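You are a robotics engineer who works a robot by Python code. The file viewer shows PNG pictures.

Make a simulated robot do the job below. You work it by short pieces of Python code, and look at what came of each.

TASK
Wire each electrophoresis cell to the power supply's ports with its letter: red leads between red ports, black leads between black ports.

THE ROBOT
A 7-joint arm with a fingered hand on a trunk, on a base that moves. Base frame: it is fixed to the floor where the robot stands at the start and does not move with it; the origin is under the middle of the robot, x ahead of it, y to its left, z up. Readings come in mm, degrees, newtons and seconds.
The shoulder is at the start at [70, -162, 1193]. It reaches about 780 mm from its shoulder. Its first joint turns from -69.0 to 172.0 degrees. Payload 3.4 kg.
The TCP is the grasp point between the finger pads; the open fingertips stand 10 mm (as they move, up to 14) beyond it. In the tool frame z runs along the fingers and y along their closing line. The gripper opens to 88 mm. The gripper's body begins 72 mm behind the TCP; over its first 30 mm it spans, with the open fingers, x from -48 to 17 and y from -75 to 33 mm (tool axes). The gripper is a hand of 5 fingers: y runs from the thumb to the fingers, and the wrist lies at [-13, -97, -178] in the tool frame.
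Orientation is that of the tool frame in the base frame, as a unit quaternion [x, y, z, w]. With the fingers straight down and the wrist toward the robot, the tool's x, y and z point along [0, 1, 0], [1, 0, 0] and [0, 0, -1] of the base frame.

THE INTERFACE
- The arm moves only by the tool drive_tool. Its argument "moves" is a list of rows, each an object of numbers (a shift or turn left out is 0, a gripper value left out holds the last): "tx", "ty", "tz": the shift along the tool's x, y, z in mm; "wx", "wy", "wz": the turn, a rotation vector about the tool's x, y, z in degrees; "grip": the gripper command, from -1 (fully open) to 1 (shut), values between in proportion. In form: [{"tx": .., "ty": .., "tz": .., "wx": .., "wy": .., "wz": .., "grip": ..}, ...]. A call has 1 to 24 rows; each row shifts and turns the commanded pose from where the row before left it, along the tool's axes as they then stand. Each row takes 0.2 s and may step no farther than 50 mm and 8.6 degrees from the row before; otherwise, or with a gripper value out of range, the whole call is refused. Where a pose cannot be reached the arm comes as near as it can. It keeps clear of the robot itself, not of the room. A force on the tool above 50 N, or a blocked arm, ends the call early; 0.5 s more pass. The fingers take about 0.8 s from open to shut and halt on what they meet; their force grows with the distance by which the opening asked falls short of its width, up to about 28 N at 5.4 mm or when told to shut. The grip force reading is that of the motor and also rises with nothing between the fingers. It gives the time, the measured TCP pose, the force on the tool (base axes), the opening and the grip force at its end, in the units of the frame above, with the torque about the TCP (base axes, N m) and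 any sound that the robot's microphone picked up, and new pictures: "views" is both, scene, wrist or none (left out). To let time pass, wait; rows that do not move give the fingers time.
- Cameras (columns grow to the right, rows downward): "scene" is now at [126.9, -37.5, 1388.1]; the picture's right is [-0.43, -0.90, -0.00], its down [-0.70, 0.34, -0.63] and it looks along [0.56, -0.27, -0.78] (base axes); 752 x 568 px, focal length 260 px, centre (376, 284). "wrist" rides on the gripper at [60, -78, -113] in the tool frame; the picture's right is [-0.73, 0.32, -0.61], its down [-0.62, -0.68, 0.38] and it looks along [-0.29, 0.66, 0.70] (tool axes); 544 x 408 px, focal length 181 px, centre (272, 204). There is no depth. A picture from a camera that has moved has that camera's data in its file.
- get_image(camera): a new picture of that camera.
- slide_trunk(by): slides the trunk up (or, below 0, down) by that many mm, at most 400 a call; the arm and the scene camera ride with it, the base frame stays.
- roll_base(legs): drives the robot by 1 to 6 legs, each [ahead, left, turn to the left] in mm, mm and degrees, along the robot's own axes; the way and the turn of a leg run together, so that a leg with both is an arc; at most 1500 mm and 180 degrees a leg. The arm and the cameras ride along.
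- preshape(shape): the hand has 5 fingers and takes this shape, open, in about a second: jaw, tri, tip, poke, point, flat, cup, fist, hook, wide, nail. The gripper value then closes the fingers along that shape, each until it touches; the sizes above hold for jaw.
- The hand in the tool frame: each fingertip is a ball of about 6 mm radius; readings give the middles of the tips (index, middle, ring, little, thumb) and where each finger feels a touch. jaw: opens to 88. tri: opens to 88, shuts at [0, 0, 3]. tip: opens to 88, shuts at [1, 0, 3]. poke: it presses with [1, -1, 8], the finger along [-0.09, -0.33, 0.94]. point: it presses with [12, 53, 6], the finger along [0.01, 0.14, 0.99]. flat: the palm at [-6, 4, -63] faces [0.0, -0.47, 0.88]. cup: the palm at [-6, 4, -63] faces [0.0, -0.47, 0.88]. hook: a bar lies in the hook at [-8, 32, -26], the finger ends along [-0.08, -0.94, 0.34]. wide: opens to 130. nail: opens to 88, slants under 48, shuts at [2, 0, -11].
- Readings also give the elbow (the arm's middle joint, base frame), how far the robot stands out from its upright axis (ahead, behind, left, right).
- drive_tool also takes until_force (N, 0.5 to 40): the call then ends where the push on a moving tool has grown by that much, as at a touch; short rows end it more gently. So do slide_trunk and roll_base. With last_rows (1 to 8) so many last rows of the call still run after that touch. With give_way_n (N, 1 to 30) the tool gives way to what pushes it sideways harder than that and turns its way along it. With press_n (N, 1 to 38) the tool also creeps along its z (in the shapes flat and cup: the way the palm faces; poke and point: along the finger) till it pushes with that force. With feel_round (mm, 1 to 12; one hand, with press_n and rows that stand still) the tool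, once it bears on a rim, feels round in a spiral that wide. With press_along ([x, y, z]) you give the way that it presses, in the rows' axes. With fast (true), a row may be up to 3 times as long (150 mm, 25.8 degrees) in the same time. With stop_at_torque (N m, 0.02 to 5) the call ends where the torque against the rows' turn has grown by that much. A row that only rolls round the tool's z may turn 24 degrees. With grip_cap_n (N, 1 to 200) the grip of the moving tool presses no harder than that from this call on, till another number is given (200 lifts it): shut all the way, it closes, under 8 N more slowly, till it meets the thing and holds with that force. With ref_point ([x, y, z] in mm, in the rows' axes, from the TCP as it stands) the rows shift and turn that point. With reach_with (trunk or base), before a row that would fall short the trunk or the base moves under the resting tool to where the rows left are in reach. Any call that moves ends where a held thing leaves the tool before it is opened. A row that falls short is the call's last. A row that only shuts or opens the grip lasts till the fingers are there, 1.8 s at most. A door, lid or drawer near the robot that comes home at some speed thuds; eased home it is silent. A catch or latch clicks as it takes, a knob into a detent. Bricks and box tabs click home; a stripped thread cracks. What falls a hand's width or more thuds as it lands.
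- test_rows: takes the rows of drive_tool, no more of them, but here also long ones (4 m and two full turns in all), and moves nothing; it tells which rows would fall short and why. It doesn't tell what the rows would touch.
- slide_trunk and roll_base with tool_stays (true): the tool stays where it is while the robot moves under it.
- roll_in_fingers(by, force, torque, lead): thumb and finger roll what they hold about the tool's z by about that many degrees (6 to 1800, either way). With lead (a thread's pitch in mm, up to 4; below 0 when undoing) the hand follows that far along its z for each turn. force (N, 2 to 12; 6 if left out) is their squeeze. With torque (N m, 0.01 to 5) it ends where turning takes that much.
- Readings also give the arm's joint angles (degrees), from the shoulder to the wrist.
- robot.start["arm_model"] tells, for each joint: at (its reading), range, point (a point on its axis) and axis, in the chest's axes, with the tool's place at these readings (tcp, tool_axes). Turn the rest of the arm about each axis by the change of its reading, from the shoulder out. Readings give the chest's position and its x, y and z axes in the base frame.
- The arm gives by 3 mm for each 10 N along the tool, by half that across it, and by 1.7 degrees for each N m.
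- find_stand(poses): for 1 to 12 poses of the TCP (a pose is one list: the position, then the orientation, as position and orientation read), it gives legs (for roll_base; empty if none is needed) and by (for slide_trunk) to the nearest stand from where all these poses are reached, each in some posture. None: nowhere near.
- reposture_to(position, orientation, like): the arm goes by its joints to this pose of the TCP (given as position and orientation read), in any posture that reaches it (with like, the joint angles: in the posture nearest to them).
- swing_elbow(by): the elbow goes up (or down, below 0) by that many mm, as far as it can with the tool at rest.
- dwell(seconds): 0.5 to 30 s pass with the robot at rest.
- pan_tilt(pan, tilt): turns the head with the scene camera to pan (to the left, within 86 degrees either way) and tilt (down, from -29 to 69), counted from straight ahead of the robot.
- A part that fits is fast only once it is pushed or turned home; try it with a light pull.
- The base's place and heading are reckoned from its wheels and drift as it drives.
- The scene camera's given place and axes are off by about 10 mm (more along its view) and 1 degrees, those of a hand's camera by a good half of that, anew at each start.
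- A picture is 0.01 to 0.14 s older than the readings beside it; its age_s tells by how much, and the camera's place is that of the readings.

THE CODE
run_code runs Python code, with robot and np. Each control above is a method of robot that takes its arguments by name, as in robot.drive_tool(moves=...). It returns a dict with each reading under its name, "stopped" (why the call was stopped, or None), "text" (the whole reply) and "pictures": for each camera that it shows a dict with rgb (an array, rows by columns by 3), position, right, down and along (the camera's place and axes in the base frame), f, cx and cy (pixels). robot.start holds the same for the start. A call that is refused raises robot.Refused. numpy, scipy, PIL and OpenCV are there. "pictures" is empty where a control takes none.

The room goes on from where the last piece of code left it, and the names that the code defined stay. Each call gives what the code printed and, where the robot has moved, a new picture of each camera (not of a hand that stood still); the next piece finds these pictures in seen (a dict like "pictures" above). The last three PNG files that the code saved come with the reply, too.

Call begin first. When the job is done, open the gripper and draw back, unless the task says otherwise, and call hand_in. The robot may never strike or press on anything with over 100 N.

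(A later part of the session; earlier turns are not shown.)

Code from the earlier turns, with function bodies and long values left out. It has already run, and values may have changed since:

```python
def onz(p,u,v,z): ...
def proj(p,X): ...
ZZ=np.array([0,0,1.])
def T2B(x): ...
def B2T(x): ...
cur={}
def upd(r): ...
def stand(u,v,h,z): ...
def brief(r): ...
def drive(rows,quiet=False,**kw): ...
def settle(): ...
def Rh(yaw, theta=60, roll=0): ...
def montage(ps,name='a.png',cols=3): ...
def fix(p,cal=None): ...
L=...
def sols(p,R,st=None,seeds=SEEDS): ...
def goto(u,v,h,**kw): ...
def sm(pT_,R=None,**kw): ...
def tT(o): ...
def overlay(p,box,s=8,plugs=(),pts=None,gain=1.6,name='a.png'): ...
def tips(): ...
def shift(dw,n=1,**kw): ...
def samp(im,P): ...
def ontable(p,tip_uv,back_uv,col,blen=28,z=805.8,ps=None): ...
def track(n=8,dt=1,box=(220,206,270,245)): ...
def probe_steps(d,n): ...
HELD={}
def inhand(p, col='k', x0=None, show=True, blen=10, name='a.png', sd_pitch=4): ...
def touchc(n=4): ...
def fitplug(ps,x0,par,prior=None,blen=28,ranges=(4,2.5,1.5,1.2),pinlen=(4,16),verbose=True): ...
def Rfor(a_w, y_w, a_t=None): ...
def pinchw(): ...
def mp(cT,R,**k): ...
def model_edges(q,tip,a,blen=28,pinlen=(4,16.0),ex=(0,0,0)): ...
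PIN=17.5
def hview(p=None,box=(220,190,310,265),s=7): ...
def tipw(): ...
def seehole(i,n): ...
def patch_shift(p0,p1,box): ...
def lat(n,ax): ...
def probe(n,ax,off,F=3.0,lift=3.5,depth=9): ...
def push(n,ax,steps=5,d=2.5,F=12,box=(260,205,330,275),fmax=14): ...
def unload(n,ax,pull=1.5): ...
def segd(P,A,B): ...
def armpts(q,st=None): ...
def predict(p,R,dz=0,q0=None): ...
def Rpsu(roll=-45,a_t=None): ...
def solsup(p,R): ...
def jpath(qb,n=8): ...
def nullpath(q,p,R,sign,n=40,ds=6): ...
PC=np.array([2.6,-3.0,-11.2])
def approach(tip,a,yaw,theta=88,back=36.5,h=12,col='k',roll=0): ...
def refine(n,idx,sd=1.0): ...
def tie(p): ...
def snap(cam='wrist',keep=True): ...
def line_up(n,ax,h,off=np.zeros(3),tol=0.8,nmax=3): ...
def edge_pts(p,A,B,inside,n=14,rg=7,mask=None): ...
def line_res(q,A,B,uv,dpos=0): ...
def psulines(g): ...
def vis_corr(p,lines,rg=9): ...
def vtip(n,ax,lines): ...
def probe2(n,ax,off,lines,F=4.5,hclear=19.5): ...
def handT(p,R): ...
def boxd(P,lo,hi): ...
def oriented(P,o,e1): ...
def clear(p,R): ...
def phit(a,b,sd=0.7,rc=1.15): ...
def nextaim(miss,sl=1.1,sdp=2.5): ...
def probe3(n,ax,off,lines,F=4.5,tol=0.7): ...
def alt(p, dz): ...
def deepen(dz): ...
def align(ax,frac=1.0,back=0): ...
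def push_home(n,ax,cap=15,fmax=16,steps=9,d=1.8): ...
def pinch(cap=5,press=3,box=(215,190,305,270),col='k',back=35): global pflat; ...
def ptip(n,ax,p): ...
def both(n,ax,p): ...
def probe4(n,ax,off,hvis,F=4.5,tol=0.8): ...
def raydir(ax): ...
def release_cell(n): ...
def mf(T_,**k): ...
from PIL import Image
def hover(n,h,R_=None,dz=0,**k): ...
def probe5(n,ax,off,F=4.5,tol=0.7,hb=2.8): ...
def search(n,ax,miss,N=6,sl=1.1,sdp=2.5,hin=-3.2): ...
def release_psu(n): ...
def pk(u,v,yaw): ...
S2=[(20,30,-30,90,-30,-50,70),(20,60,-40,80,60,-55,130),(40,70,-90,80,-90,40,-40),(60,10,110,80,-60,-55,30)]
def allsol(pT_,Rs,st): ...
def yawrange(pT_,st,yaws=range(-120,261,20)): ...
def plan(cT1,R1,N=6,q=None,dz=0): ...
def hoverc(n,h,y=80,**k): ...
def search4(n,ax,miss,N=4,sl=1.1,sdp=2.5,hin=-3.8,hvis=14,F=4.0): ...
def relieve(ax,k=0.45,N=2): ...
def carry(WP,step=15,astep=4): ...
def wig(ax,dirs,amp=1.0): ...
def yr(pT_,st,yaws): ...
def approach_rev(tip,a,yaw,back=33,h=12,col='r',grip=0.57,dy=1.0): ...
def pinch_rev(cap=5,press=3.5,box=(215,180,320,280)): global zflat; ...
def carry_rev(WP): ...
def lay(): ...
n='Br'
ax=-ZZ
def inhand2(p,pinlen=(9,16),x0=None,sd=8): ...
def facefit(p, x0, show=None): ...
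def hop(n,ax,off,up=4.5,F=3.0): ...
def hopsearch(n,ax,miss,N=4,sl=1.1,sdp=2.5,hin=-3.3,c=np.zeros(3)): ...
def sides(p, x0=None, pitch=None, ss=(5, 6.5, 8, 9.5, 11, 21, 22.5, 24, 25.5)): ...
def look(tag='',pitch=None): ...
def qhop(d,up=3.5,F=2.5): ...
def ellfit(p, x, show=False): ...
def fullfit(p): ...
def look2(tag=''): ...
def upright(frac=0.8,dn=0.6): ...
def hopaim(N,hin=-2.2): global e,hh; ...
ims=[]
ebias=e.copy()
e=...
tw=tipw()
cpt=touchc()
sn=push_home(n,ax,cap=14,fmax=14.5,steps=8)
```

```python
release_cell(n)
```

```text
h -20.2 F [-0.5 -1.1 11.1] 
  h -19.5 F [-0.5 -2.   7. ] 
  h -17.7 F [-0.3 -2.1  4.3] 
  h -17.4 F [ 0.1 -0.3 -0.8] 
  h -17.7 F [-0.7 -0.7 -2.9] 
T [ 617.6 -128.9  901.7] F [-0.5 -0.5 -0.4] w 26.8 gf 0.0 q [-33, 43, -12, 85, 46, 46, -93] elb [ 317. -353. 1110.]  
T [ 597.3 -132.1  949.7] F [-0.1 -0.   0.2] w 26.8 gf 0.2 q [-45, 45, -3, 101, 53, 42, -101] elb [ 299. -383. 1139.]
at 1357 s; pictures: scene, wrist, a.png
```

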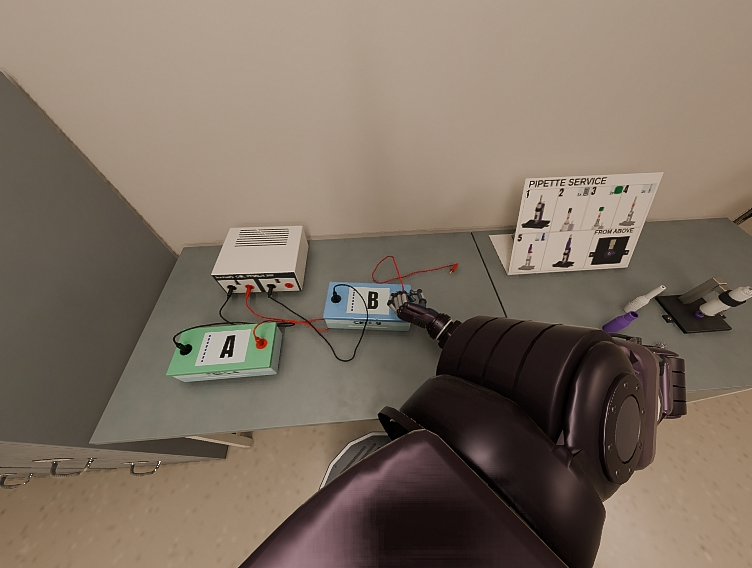

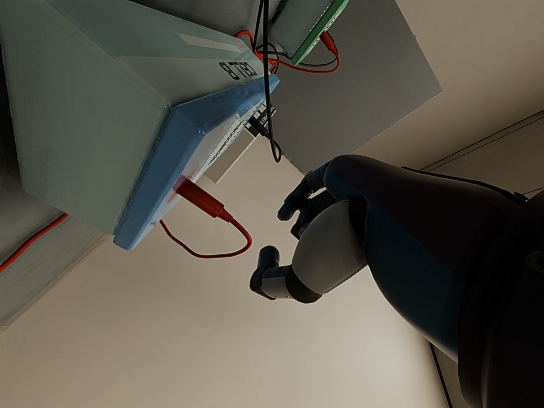

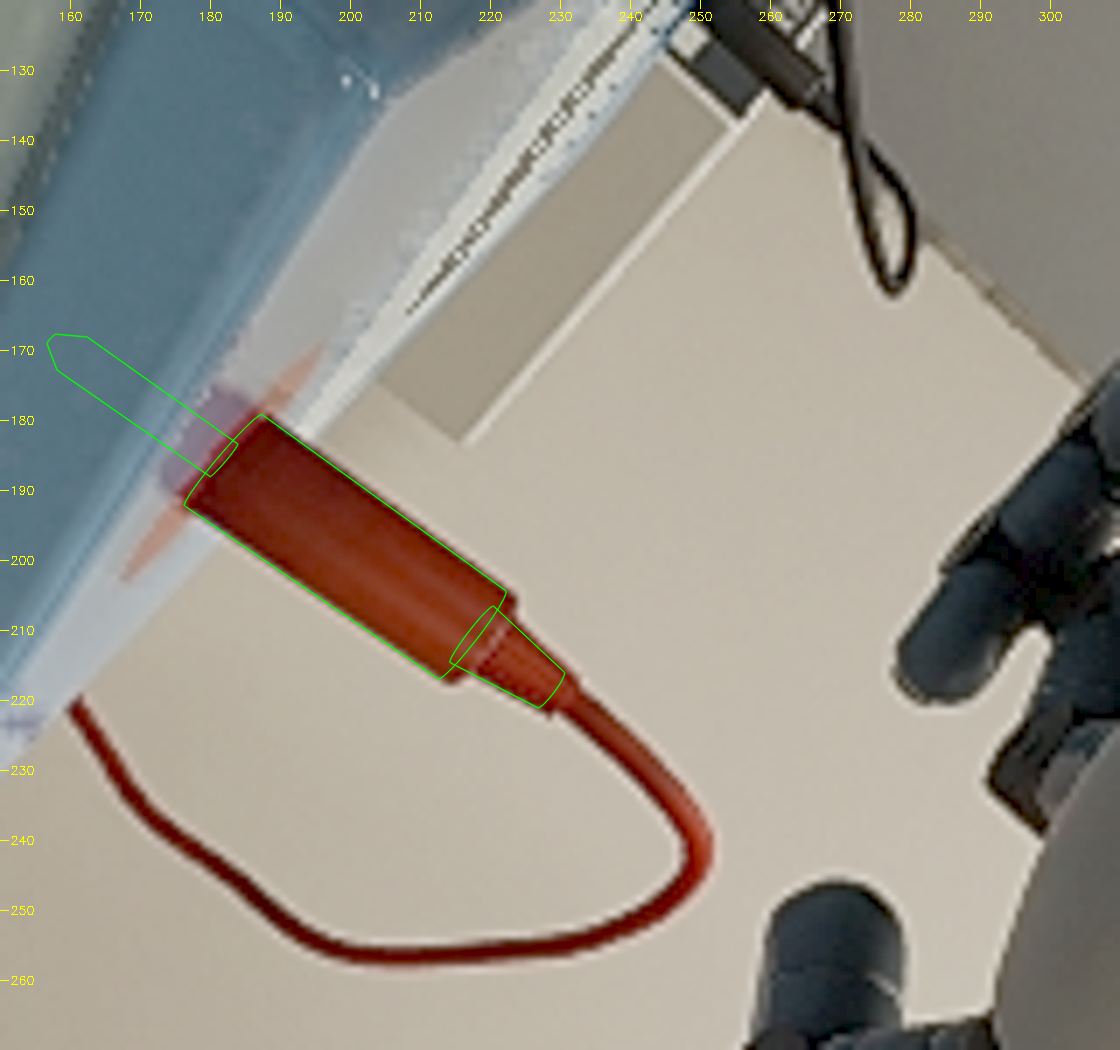

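```python
sm((560,-170,1000),quiet=True)
for pT_,R_ in [((640,-290,980),Rh(95,75,25)),((735,-345,900),Rh(100,85,8))]:
    print(predict(T2B(pT_),R_)[:3],clear(T2B(pT_),R_));sm(pT_,R_,grip=0.5);settle();p=snap()
    if pT_[2]>900: p0=p
Image.fromarray(p0['rgb']).resize((1088,816)).save('w0.png')
overlay(snap('scene'),(350,230,480,330),8,gain=1.8,name='s.png')
overlay(p,(170,170,330,320),6,gain=1.8)
```

```text
(array([-66.,  45.,  41., 106., 135.,   5., -53.]), np.float64(40.0), array([ 277., -424., 1210.])) {}
T [ 638.8 -293.3  981.7] F [ 1.   0.4 -1. ] w 21.1 gf 0.1 q [-44, 25, 54, 106, 74, -31, -15] elb [ 221. -356. 1109.]  
   err [-1.2 -3.3  1.7] [ 0.  -0.3  0.1]
(array([-26.,  48.,  37.,  66.,  77., -37., -25.]), np.float64(0.0), array([ 370., -357., 1129.])) {}
T [ 733.2 -346.6  903.3] F [-0.6 -0.3  0.4] w 21.1 gf 0.0 q [-26, 48, 38, 66, 76, -38, -24] elb [ 368. -354. 1131.]  
   err [-1.8 -1.6  3.3] [ 0.3  0.1 -0.3]
at 1365 s; pictures: scene, wrist, w0.png, s.png, a.png
```

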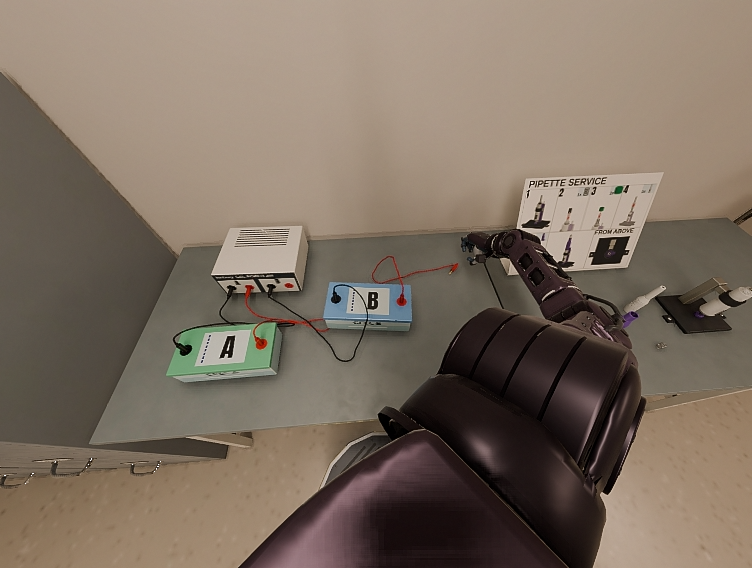

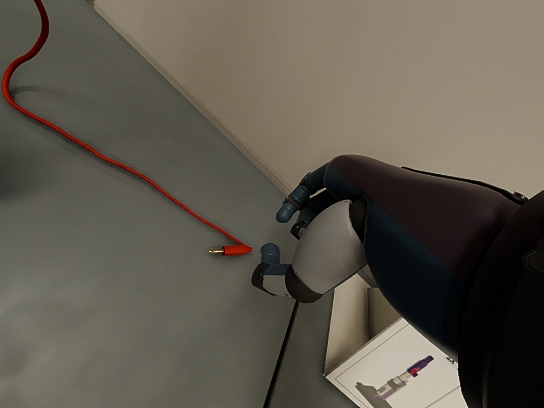

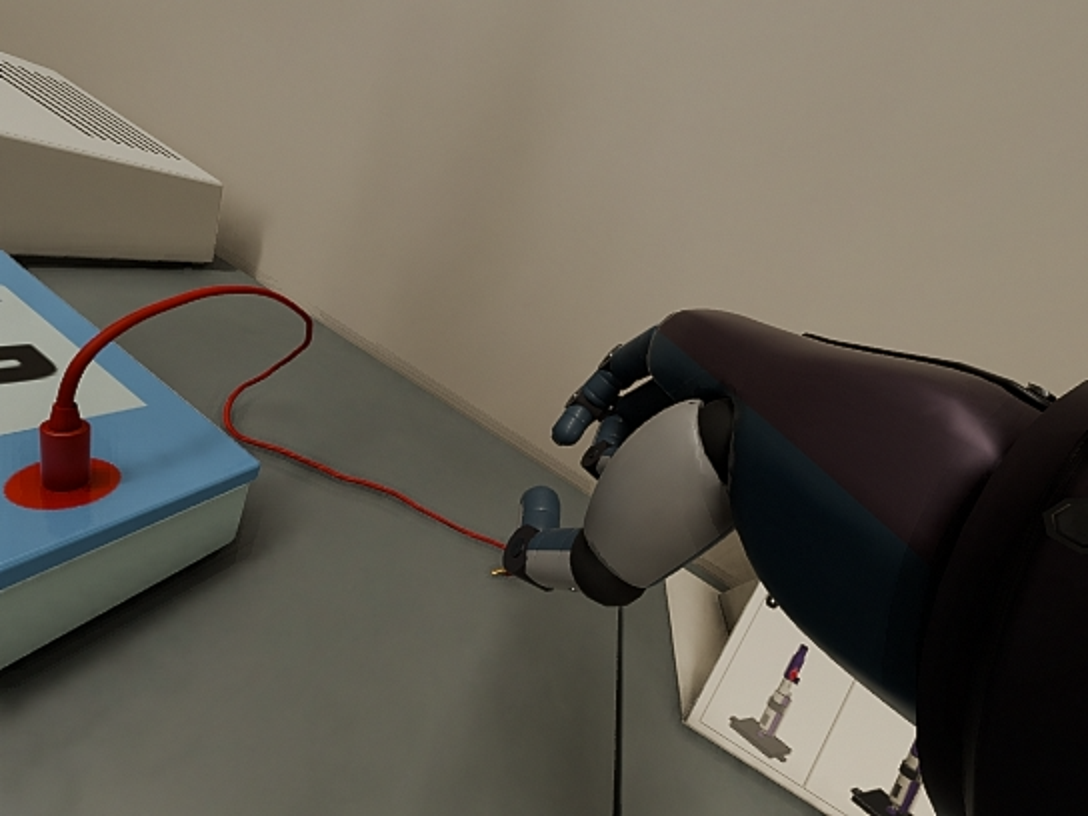

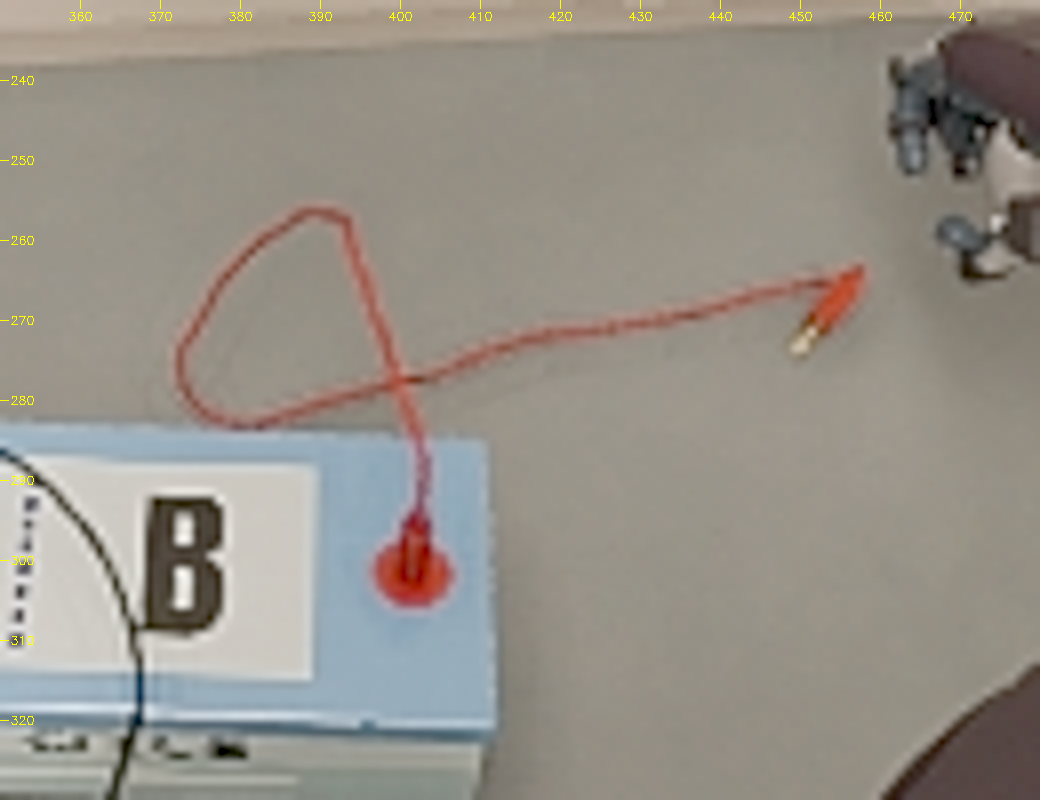

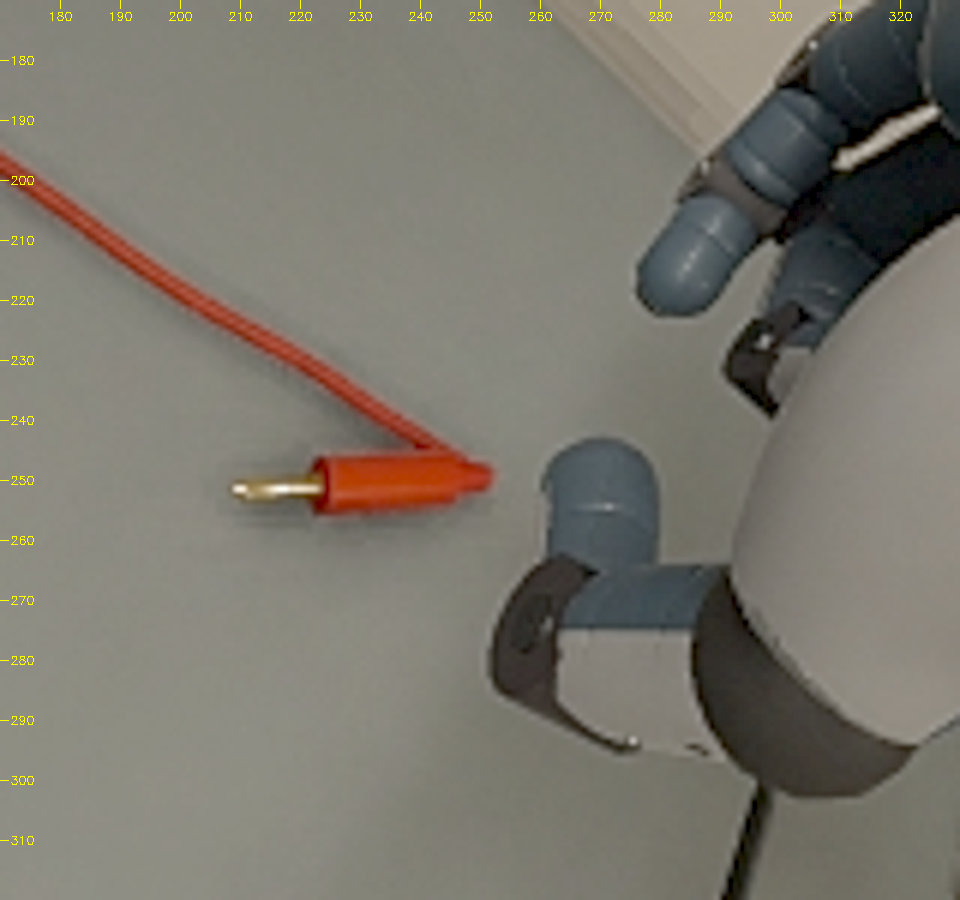

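```python
tI,aI,yI=ontable(p,(208.5,251.5),(252,249.3),'r',z=805.6,blen=20);q=fix(p)
cordpts=np.array([B2T(onz(q,*uv,801.6)) for uv in [(246,246),(235,239),(222,230.5),(200,219),(175,200),(150,181),(100,155),(50,124),(15,107)]]);print(cordpts.round(0))
Rp=Rh(yI,88)
print([(Rp.T@(T2B(c_)-tI)).round(0)[:2] for c_ in cordpts[:5]])
tg=tI-aI*28-Rp@PC;print(B2T(tg))
SS=S2+[(-25,50,25,66,100,-50,-60)]
for s_ in [(105,-52,40,1300),(105,-52,40,1200),(105,-52,40,1130),(130,-110,40,1250),(130,-110,40,1180),(140,-140,45,1250),(140,-140,30,1250)]:
    print(s_,[(m,q_.tolist(),e_.tolist()) for m,q_,e_ in sols(tg,Rp,stand(*s_),SS)[:2]])
```

```text
fit med px 0.1 n [42] dims [-0.07  0.3  -0.62]
plug tip [ 745.99 -322.25] yaw 135.5
[[ 787. -353.  802.]
 [ 783. -335.  802.]
 [ 780. -315.  802.]
 [ 771. -286.  802.]
 [ 768. -249.  802.]
 [ 764. -214.  802.]
 [ 748. -164.  802.]
 [ 738. -116.  802.]
 [ 728.  -91.  802.]]
[array([-51.,   7.]), array([-36.,  17.]), array([-19.,  29.]), array([ 8., 44.]), array([36., 67.])]
[ 769.63 -341.29  794.32]
(105, -52, 40, 1300) []
(105, -52, 40, 1200) []
(105, -52, 40, 1130) [(9.0, [8.0, 78.0, -26.0, 34.0, -43.0, 58.0, 103.0], [483.0, -336.0, 1057.0]), (9.0, [5.0, 76.0, -18.0, 34.0, 131.0, -59.0, -75.0], [480.0, -337.0, 1052.0])]
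(130, -110, 40, 1250) [(9.0, [20.0, 68.0, -61.0, 34.0, -17.0, 41.0, 90.0], [511.0, -364.0, 1126.0]), (9.0, [6.0, 61.0, -14.0, 34.0, 120.0, -48.0, -77.0], [492.0, -364.0, 1097.0])]
(130, -110, 40, 1180) [(31.0, [-16.0, 74.0, -5.0, 56.0, 128.0, -42.0, -65.0], [480.0, -414.0, 1089.0]), (31.0, [-15.0, 67.0, 9.0, 56.0, 109.0, -49.0, -59.0], [468.0, -410.0, 1060.0])]
(140, -140, 45, 1250) [(24.0, [-7.0, 73.0, -34.0, 49.0, -20.0, 32.0, 94.0], [516.0, -403.0, 1141.0]), (24.0, [-16.0, 62.0, 1.0, 49.0, 120.0, -41.0, -69.0], [489.0, -406.0, 1104.0])]
(140, -140, 30, 1250) [(22.0, [56.0, 64.0, -111.0, 47.0, 1.0, 29.0, 87.0], [525.0, -410.0, 1152.0]), (22.0, [22.0, 59.0, -36.0, 47.0, 113.0, -40.0, -63.0], [484.0, -422.0, 1096.0])]
at 1365 s; pictures: none, as the robot has not moved
```

```python
print([(m,q_.tolist(),e_.tolist()) for m,q_,e_ in sols(tg,Rp,stand(112,-150,42,1210),SS)[:3]])
sm((690,-230,1040),Rh(100,85,15),quiet=True);print(cur['joint angles'],B2T(cur['chest position']),cur['stands out'])
goto(112,-150,42);settle();p=snap();print(cur['stands out'])
q=fix(p)
overlay(p,(100,200,330,400),5,[(tI,aI),(L['Br']-ZZ*PIN,-ZZ)],gain=1.8)
```

```text
[(25.0, [10.0, 75.0, -44.0, 50.0, -34.0, 35.0, 107.0], [496.0, -416.0, 1116.0]), (25.0, [-1.0, 69.0, -16.0, 50.0, 122.0, -41.0, -63.0], [481.0, -419.0, 1091.0]), (25.0, [-3.0, 62.0, 1.0, 50.0, 104.0, -48.0, -59.0], [470.0, -413.0, 1066.0])]
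[-35.2, 41.6, 48.1, 114.9, 44.2, -54.8, 19.1] [ 106.96  -52.77 1314.1 ] [377.0, 261.0, 261.0, 565.0]
T [ 702.2 -303.3 1036.6] F [1.2 1.1 0.1] w 21.1 gf 0.0 q [-35, 42, 48, 115, 44, -55, 19] elb [ 334. -457. 1125.]  
chest [ 108.84 -149.69 1314.4 ] 41.96144716823001
[377.0, 261.0, 261.0, 565.0]
at 1368 s; pictures: scene, wrist, a.png
```

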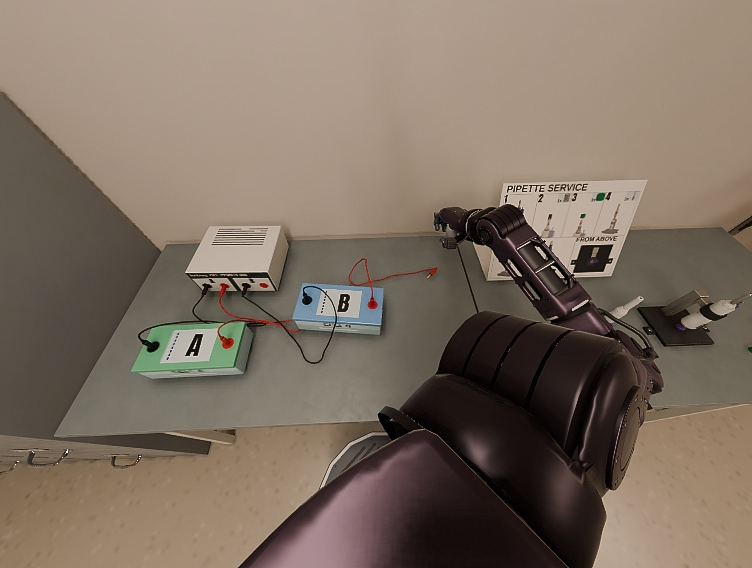

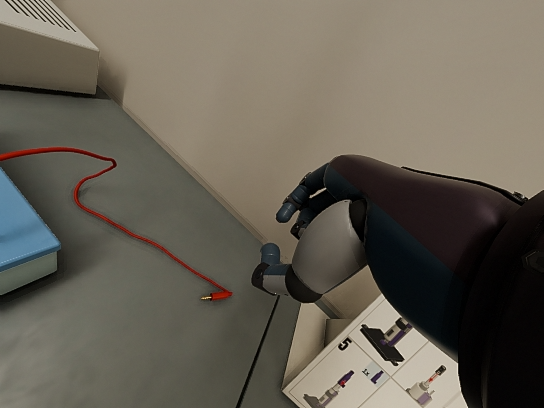

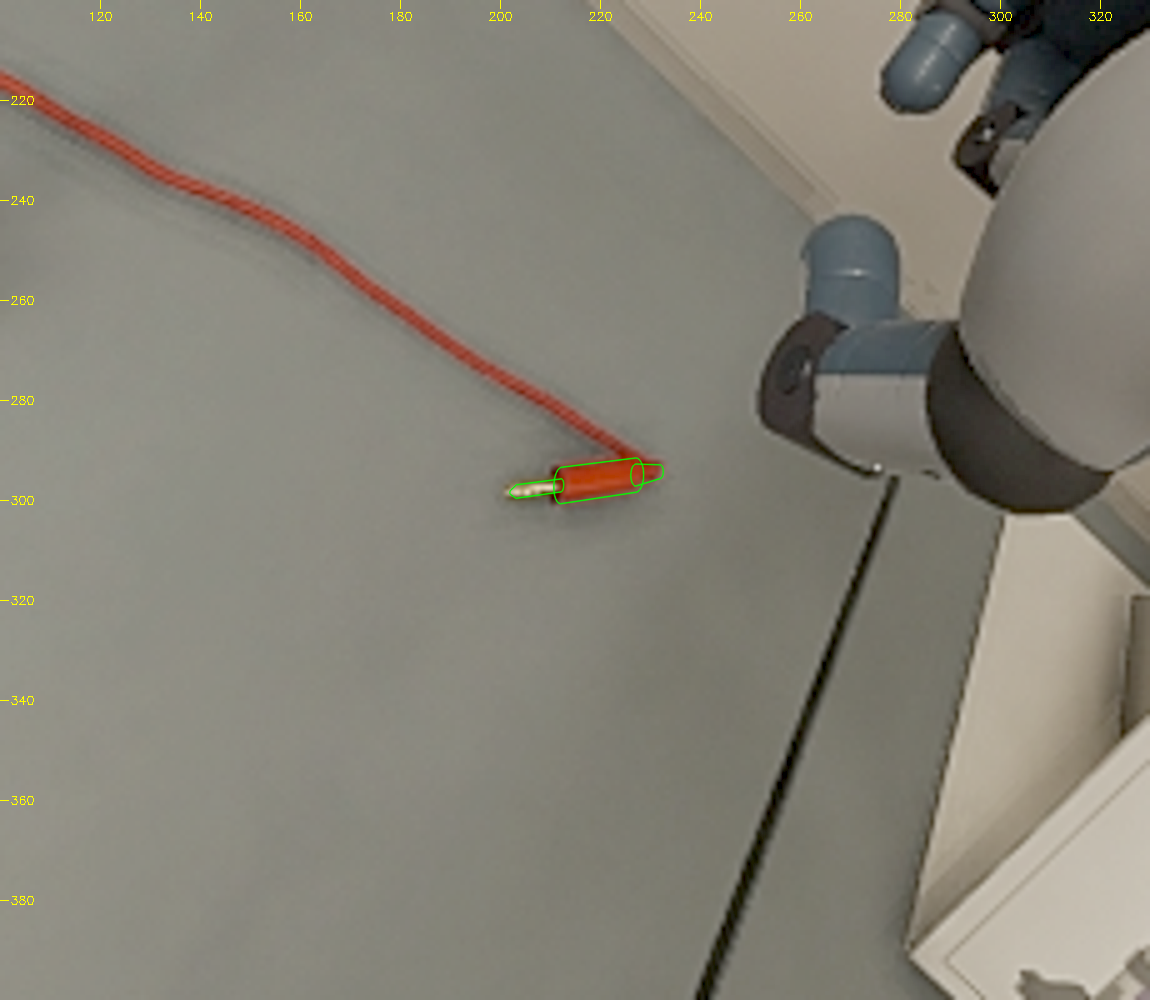

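```python
s=snap('scene');qs=fix(s)
print('sign foot',B2T(onz(q,282,390,800)),B2T(onz(qs,489,280,800)),'right foot',B2T(onz(qs,615,276,800)))
for z in (1000,1050,1100,1150): print(z,B2T(onz(qs,503,183,z)))
for uv in [(625,308),(690,320),(650,310),(745,300)]: print(uv,B2T(onz(qs,*uv,800)),B2T(onz(qs,*uv,900)))
Rp=Rh(yI,88);tg=tI-aI*26-Rp@PC
q_=np.array(cur['joint angles'])
for pT_,R_,dz in [((750,-330,985),Rh(120,88),0),((768,-340,975),Rp,0),((768,-340,870),Rp,-105),(B2T(tg),Rp,-105)]:
    o=predict(T2B(pT_),R_,dz,q_);q_=o[0];print(np.round(pT_),o[:4],clear(T2B(pT_),R_))
```

```text
sign foot [ 727.39 -520.04  800.  ] [ 712.86 -522.66  800.  ] right foot [ 706.62 -949.88  800.  ]
1000 [ 952.42 -569.4  1000.  ]
1050 [ 880.43 -525.01 1050.  ]
1100 [ 808.44 -480.62 1100.  ]
1150 [ 736.45 -436.23 1150.  ]
(625, 308) [ 585.47 -909.88  800.  ] [ 534.58 -797.94  900.  ]
(690, 320) [  535.22 -1079.43   800.  ] [ 491.48 -943.39  900.  ]
(650, 310) [ 574.58 -982.24  800.  ] [ 525.24 -860.01  900.  ]
(745, 300) [  593.45 -1303.64   800.  ] [  541.43 -1135.73   900.  ]
[ 750 -330  985] (array([-34.,  65.,  32.,  83.,  79., -47., -11.]), np.float64(0.0), array([ 426., -467., 1203.]), array([ 675., -395., 1162.])) {}
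[ 768 -340  975] (array([-19.,  69.,  18.,  65.,  99., -52., -45.]), np.float64(0.0), array([ 457., -446., 1206.]), array([ 713., -422., 1152.])) {}
[ 768 -340  870] (array([-19.,  69.,  18.,  65.,  99., -52., -45.]), np.float64(0.0), array([ 457., -446., 1101.]), array([ 713., -422., 1047.])) {}
[ 768. -340.  794.] (array([ -2.,  62.,   3.,  50., 101., -49., -58.]), np.float64(0.0), array([ 467., -412., 1061.]), array([ 714., -422.,  972.])) {'table': (-3, 0)}
at 1368 s; pictures: none, as the robot has not moved
```

```python
sm((750,-330,985),Rh(120,88),quiet=True,grip=0.58);sm((768,-340,975),Rp)
r=upd(robot.slide_trunk(by=-105));brief(r);settle()
def approach2(tip,a,yaw,back=36.5,h=12,col='r',dy=0.0):
    Rp=Rh(yaw,88);pc=PC+[0,dy,0];tg=tip-a*back-Rp@pc
    for hh in (h+22,h,h):
        p=snap();q=fix(p)
        t,a2,y2=ontable(p,proj(q,tip),proj(q,tip-a*55),col,blen=12,z=805.6)
        if np.linalg.norm(t-tip)<5: tip=t
        tg=tip-a*back-Rp@pc
        if np.linalg.norm(cur['p']-tg-[0,0,hh])>1.2: sm(B2T(tg)+[0,0,hh],Rp,quiet=True);settle()
    p=snap();overlay(p,(200,170,330,290),8,[(tip,a)],tips()[[0,4]],gain=1.8)
    print('plug at pinch, tool frame',cur['R'].T@(tip-a*back+[0,0,cur['p'][2]-tg[2]]-cur['p']),cur['fingertips'][0],cur['fingertips'][4])
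    return tg,Rp
tg,Rp=approach2(tI,aI,yI,back=26,dy=1.5);print(cur['joint angles'])
```

```text
T [ 768.4 -342.   977. ] F [ 0.8 -0.4 -0.1] w 18.5 gf 0.1 q [-15, 64, 23, 65, 91, -57, -44] elb [ 453. -436. 1191.]  
   err [ 0.4 -2.   2. ] [ 0.   0.1 -0.4]
T [ 768.3 -340.   871.2] F [-0.3  0.9  0.1] w 18.5 gf 0.0 q [-16, 65, 23, 65, 92, -57, -44] elb [ 453. -439. 1086.]  
fit med px 0.1 n [34] dims [0.02 0.18 0.41]
plug tip [ 742.95 -321.38] yaw 136.1
fit med px 0.12 n [34] dims [ 0.13  0.08 -0.94]
plug tip [ 744.27 -322.37] yaw 136.5
fit med px 0.11 n [32] dims [-0.14 -0.09 -0.67]
plug tip [ 744.29 -322.66] yaw 136.0
plug at pinch, tool frame [  2.31  -1.76 -11.2 ] [2.5, 14.8, -10.6] [2.9, -15.4, -11.4]
[-5.6, 58.4, 15.4, 53.6, 91.2, -54.9, -55.3]
at 1377 s; pictures: scene, wrist, a.png
```

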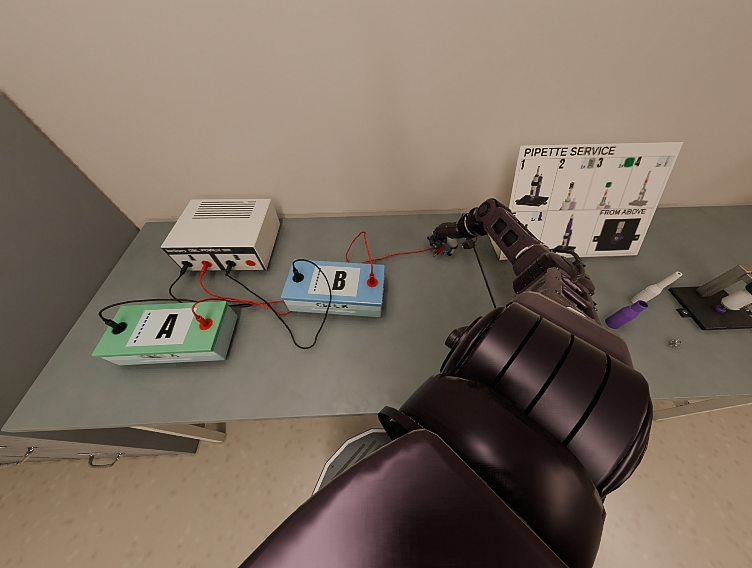

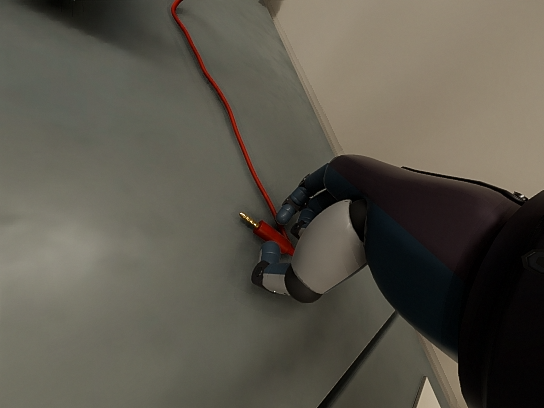

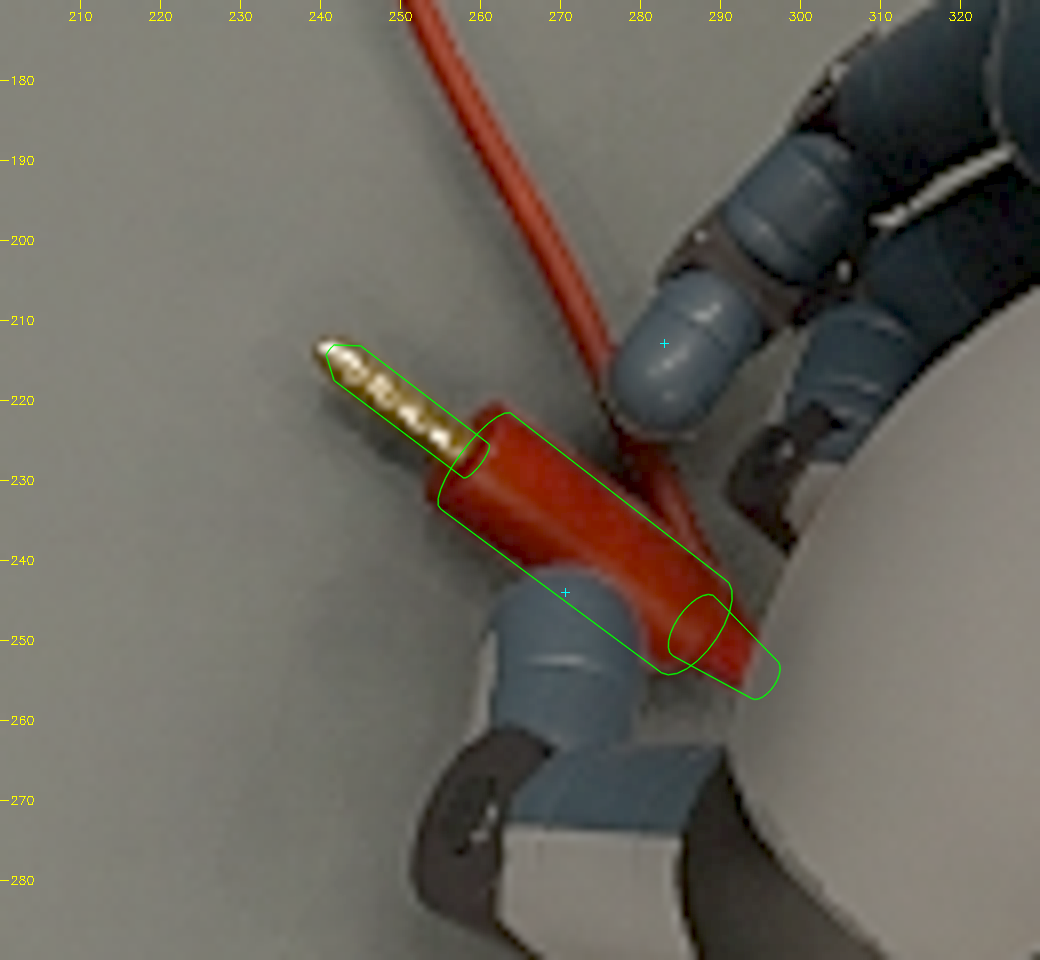

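```python
shift(-cur['R'][:,1]*1.0,1,quiet=True);pinch_rev(box=(225,180,320,275))
```

```text
down [ 762.99 -343.59  796.7 ] stopped in row 11: t None
T [ 763.4 -344.   798. ] F [ 0.2 -0.3  1.3] w 19.9 gf 0.1 q [-4, 57, 15, 51, 91, -55, -58] elb [ 457. -405. 1048.]  
T [ 764.6 -345.1  795.7] F [1.  0.5 2.9] w 9.2 gf 4.8 q [-4, 57, 14, 51, 91, -55, -58] elb [ 458. -406. 1047.]  ['touch: [[3.2, 4.4, -10.9], -, -, -, [2.3, -6.5, -10.8]]']
T [ 763.2 -342.9  806. ] F [-0.   0.3  0. ] w 6.8 gf 9.9 q [-6, 58, 16, 54, 91, -55, -55] elb [ 452. -413. 1051.]  ['touch: [[2.7, 5.1, -9.6], -, -, -, [2.0, -7.1, -11.4]]']
pinch point [  2.59  -1.01 -10.56]
at 1386 s; pictures: scene, wrist, a.png
```

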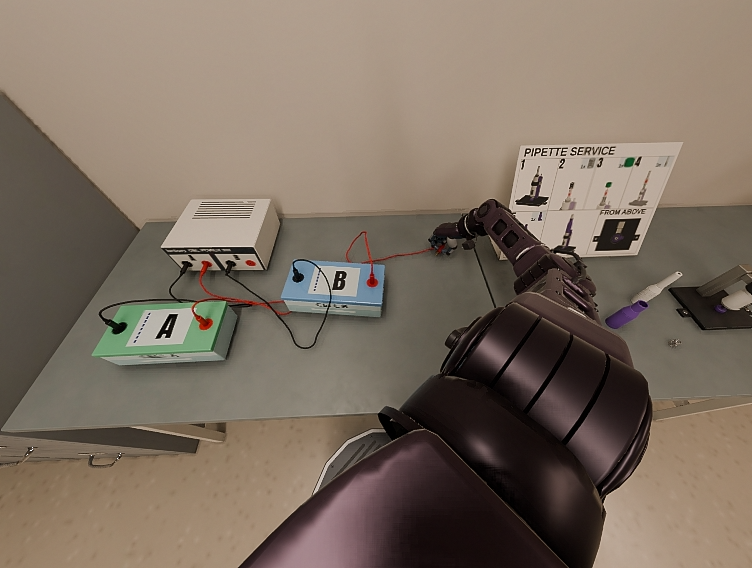

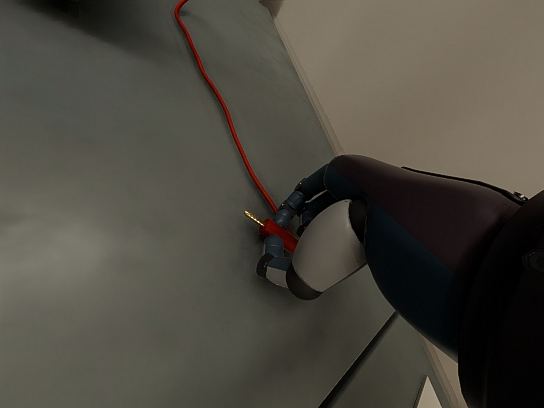

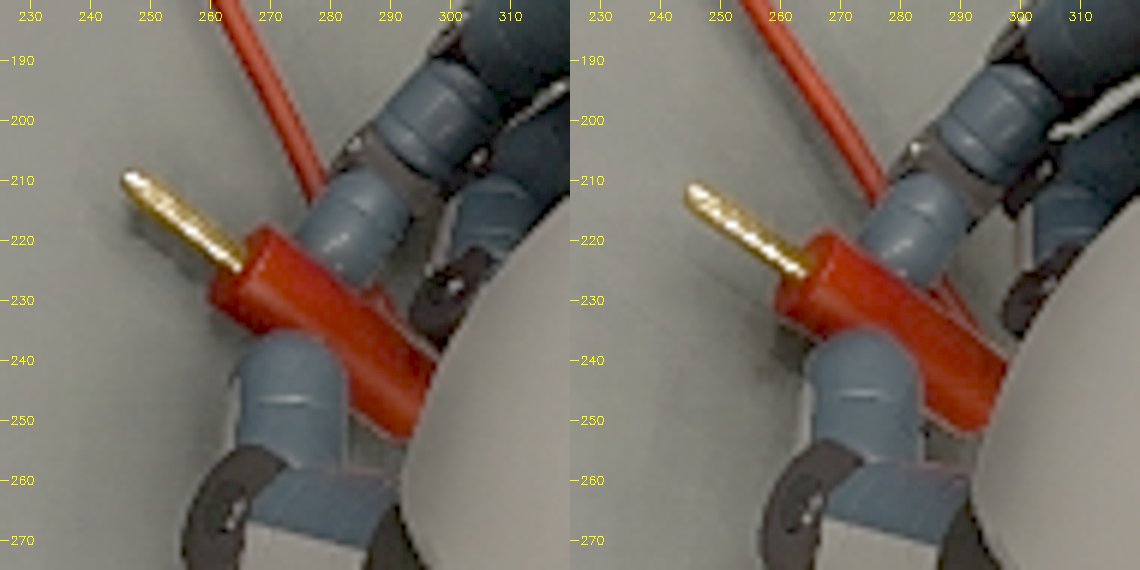

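```python
HELD['col']='r';HELD['x']=np.array([-2.7,-11.3,28.5,3,-3.]);hview()
WP=[((762,-320,925),Rh(128,88)),((765,-260,990),Rh(112,88,12)),((775,-150,1010),Rh(102,88,18)),((790,-50,995),Rh(98,88,15)),((795,20,940),Rh(95,88,5))]
q_=np.array(cur['joint angles'])
for c_,R_ in WP:
    p_=T2B(c_)-R_@HELD['c'];o=predict(p_,R_,100,q_);q_=o[0];print(c_,o,clear(p_,R_))
R_=Rh(95,88);p_=T2B((795,25,806))-R_@HELD['c']
for dz in (0,30,60): print(predict(p_,R_,dz,q_),clear(p_,R_))
for s_ in [(100,90,42,1260),(100,60,42,1260),(100,60,42,1300)]:
    print(s_,[(m,q2.tolist(),e_.tolist()) for m,q2,e_ in sols(p_,R_,stand(*s_),SS)[:2]])
```

```text
held [ -2.  -10.6  28.5   5.8  -1. ] tip [30.9 -2.5 -7.8] touch [3.7, 5.4, -9.9] [1.7, -7.1, -10.9] w 6.2
(762, -320, 925) (array([-12.,  59.,  15.,  65.,  84., -47., -35.]), np.float64(0.0), array([ 447., -428., 1155.]), array([ 699., -396., 1092.]), [854, 677, 482, 325]) {}
(765, -260, 990) (array([-24.,  60.,  22.,  93.,  50., -38.,  18.]), np.float64(0.0), array([ 424., -451., 1163.]), array([ 654., -328., 1133.]), [790, 618, 433, 291]) {}
(775, -150, 1010) (array([  1.,  48.,   5., 101.,  16., -56.,  42.]), np.float64(0.0), array([ 446., -374., 1103.]), array([ 640., -200., 1139.]), [670, 503, 331, 229]) {}
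(790, -50, 995) (array([ 22.,  37., -11.,  89.,   5., -65.,  46.]), np.float64(0.0), array([ 480., -277., 1087.]), array([ 659.,  -90., 1131.]), [571, 414, 253, 195]) {}
(795, 20, 940) (array([ 37.,  25., -18.,  64.,   3., -63.,  47.]), np.float64(0.0), array([ 493., -187., 1098.]), array([ 687.,  -11., 1098.]), [498, 350, 194, 179]) {}
(array([ 41.,  22., -19.,  51.,   6., -58.,  44.]), np.float64(0.0), array([ 497., -166., 1007.]), array([701.,  -4., 973.]), [468, 310, 101, 82]) {'table': (-2, 0), 'cellB': (24, 19), 'Bk': (54, 18)}
(array([ 42.,  20., -20.,  41.,   4., -50.,  45.]), np.float64(0.0), array([ 496., -153., 1040.]), array([701.,  -4., 973.]), [468, 310, 101, 100]) {'table': (-2, 0), 'cellB': (24, 19), 'Bk': (54, 18)}
(array([ 46.,  17., -21.,  26.,   2., -40.,  46.]), np.float64(0.0), array([ 498., -128., 1083.]), array([701.,  -4., 973.]), [468, 310, 102, 124]) {'table': (-2, 0), 'cellB': (24, 19), 'Bk': (54, 18)}
(100, 90, 42, 1260) [(33.0, [21.0, 55.0, -35.0, 58.0, 40.0, -34.0, 45.0], [490.0, -105.0, 1091.0]), (33.0, [30.0, 60.0, -57.0, 58.0, 43.0, -29.0, 57.0], [506.0, -105.0, 1116.0])]
(100, 60, 42, 1260) [(33.0, [23.0, 52.0, -35.0, 58.0, 35.0, -37.0, 47.0], [492.0, -118.0, 1082.0]), (33.0, [33.0, 57.0, -58.0, 58.0, 40.0, -32.0, 60.0], [510.0, -120.0, 1111.0])]
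(100, 60, 42, 1300) [(19.0, [27.0, 46.0, -39.0, 44.0, 38.0, -29.0, 43.0], [492.0, -87.0, 1109.0]), (19.0, [34.0, 50.0, -60.0, 44.0, 42.0, -24.0, 55.0], [506.0, -88.0, 1127.0])]
at 1386 s; pictures: none, as the robot has not moved
```

```python
r=upd(robot.slide_trunk(by=100,until_force=10));brief(r);ims=[];sims=[]
for w in WP[:4]:
    carry([w]);r=settle();print('   mean F',B2T(r['mean force']).round(1));sims.append(overlay(snap('scene'),(270,200,470,330),3,gain=1.8,name=None))
montage(sims,cols=2,name='s.png');montage(ims,cols=4)
```

```text
T [ 762.9 -344.3  905.9] F [ 1.3  0.8 -0.1] w 6.2 gf 10.1 q [-7, 59, 16, 55, 92, -55, -55] elb [ 455. -414. 1153.]  ['touch: [[3.2, 5.4, -10.5], -, -, -, [1.6, -7.3, -10.9]]']
(762, -320, 925) {}
   q [-12.  60.  15.  66.  84. -47. -34.] F [-0.7  0.1 -0.6]
   held [ -1.9 -10.3  28.5   5.8  -1. ] tip [30.9 -2.4 -7.5] touch [3.4, 5.4, -10.0] [1.9, -7.2, -10.8] w 6.2
   mean F [ 0.1  0.1 -0.4]
(765, -260, 990) {}
   q [-21.  54.  25.  94.  49. -43.  13.] F [-0.1 -0.4  0.6]
   held [ -2.2 -11.   28.7   9.4   0.7] tip [30.9 -1.9 -6.3] touch [3.4, 5.1, -9.8] [1.9, -7.1, -10.9] w 6.2
   mean F [-0.2 -0.4  0. ]
(775, -150, 1010) {}
   q [  2.  42.  10. 101.  16. -59.  33.] F [-0.4  0.  -0.3]
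   held [ -2.  -10.3  28.2   7.    0. ] tip [30.6 -2.  -6.8] touch [2.2, 5.1, -9.8] [1.7, -6.3, -10.3] w 6.1
   mean F [ 0.1 -0.3 -0.2]
(790, -50, 995) {}
   q [ 21.  30.  -2.  90.   2. -66.  38.] F [-0.1  0.2 -0.1]
   held [ -2.1 -10.3  28.1   7.1  -0.1] tip [30.5 -2.2 -6.9] touch [0.8, 5.4, -8.8] [2.3, -7.1, -11.7] w 6.1
   mean F [ 0.1  0.1 -0. ]
at 1401 s; pictures: scene, wrist, s.png, a.png
```

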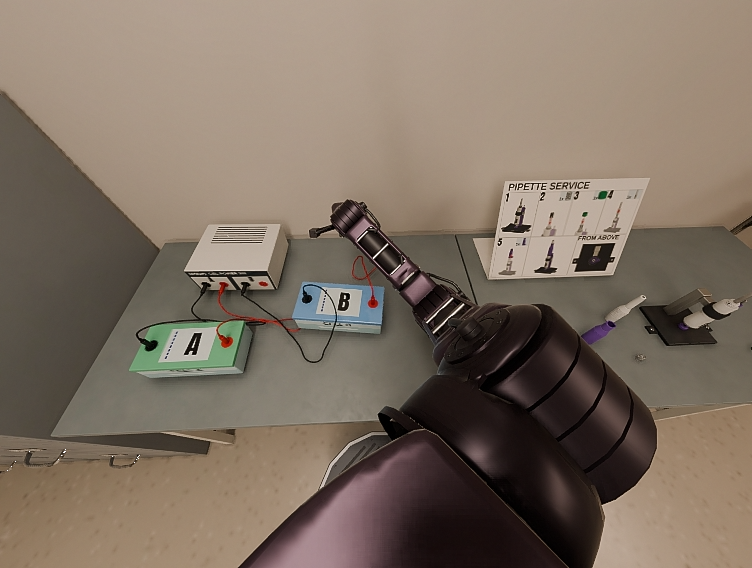

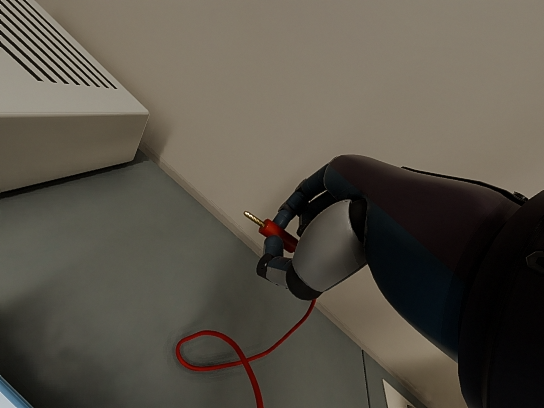

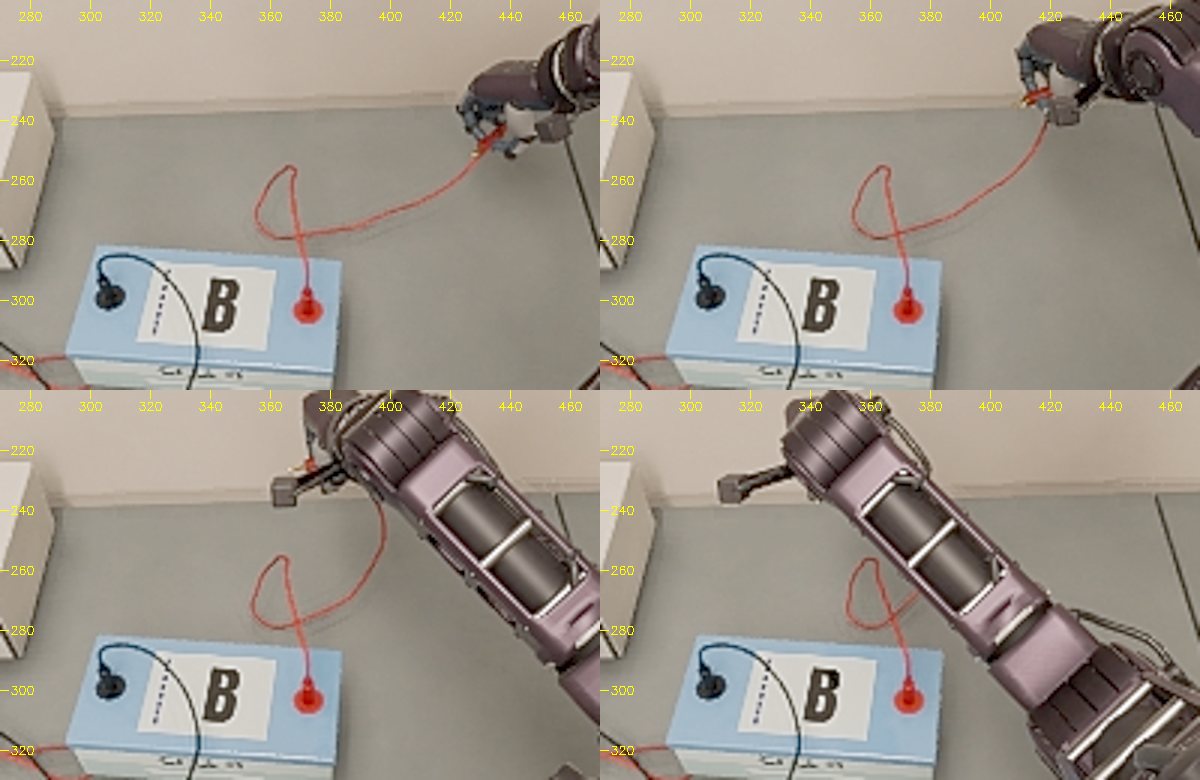

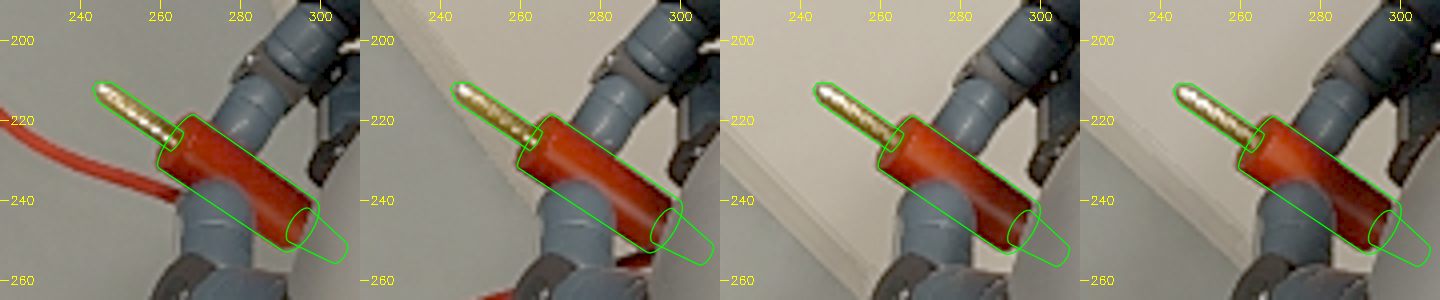

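```python
ims=[];carry([((795,0,980),Rh(96,88,12))])
goto(102,70,42,tool_stays=True);ims.append(hview(s=4))
print(B2T(cur['chest position']),cur['joint angles'])
R_=Rh(92,88);p_=T2B((790,45,806))-R_@HELD['c']
for dz in (0,-40,-60): print(predict(p_,R_,dz),clear(p_,R_))
montage(ims,cols=2)
```

```text
(795, 0, 980) {}
   q [ 30.  24.  -6.  79.  -3. -66.  40.] F [-0.2  0.5 -1.1]
   held [ -2.  -10.2  28.1   6.3  -0.8] tip [30.5 -2.4 -7.1] touch [1.8, 4.9, -10.1] [1.9, -7.1, -10.7] w 6.1
T [797.7  -8.3 970.3] F [-0.   0.3  0.5] w 6.1 gf 9.4 q [1, 45, 16, 89, 24, -56, 29] elb [ 434. -153. 1098.]  ['touch: [[1.9, 4.7, -9.7], -, -, -, [2.6, -7.3, -10.6]]']
chest [ 102.74   68.42 1310.1 ] 41.66784218444684
   held [ -2.2 -10.2  28.2   5.7  -1.3] tip [30.6 -2.8 -7.3] touch [1.9, 4.7, -9.7] [2.6, -7.3, -10.6] w 6.1
[ 102.74   68.42 1310.1 ] [0.7, 44.8, 15.7, 88.8, 23.8, -55.7, 28.9]
(array([ 22.,  32.,  -1.,  45.,  17., -37.,  27.]), np.float64(0.0), array([ 462.,  -45., 1076.]), array([695.,  21., 973.]), [441, 273, 81, 157]) {'table': (-2, 0), 'psu': (52, 19), 'cellB': (28, 17), 'Bk': (39, 18)}
(array([ 17.,  34.,   1.,  59.,  17., -47.,  29.]), np.float64(0.0), array([ 456.,  -67., 1035.]), array([695.,  21., 973.]), [443, 275, 78, 140]) {'table': (-2, 0), 'psu': (52, 19), 'cellB': (28, 17), 'Bk': (39, 18)}
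(array([ 16.,  36.,   2.,  64.,  18., -51.,  30.]), np.float64(0.0), array([ 455.,  -76., 1017.]), array([695.,  21., 973.]), [443, 276, 77, 132]) {'table': (-2, 0), 'psu': (52, 19), 'cellB': (28, 17), 'Bk': (39, 18)}
at 1409 s; pictures: scene, wrist, a.png
```

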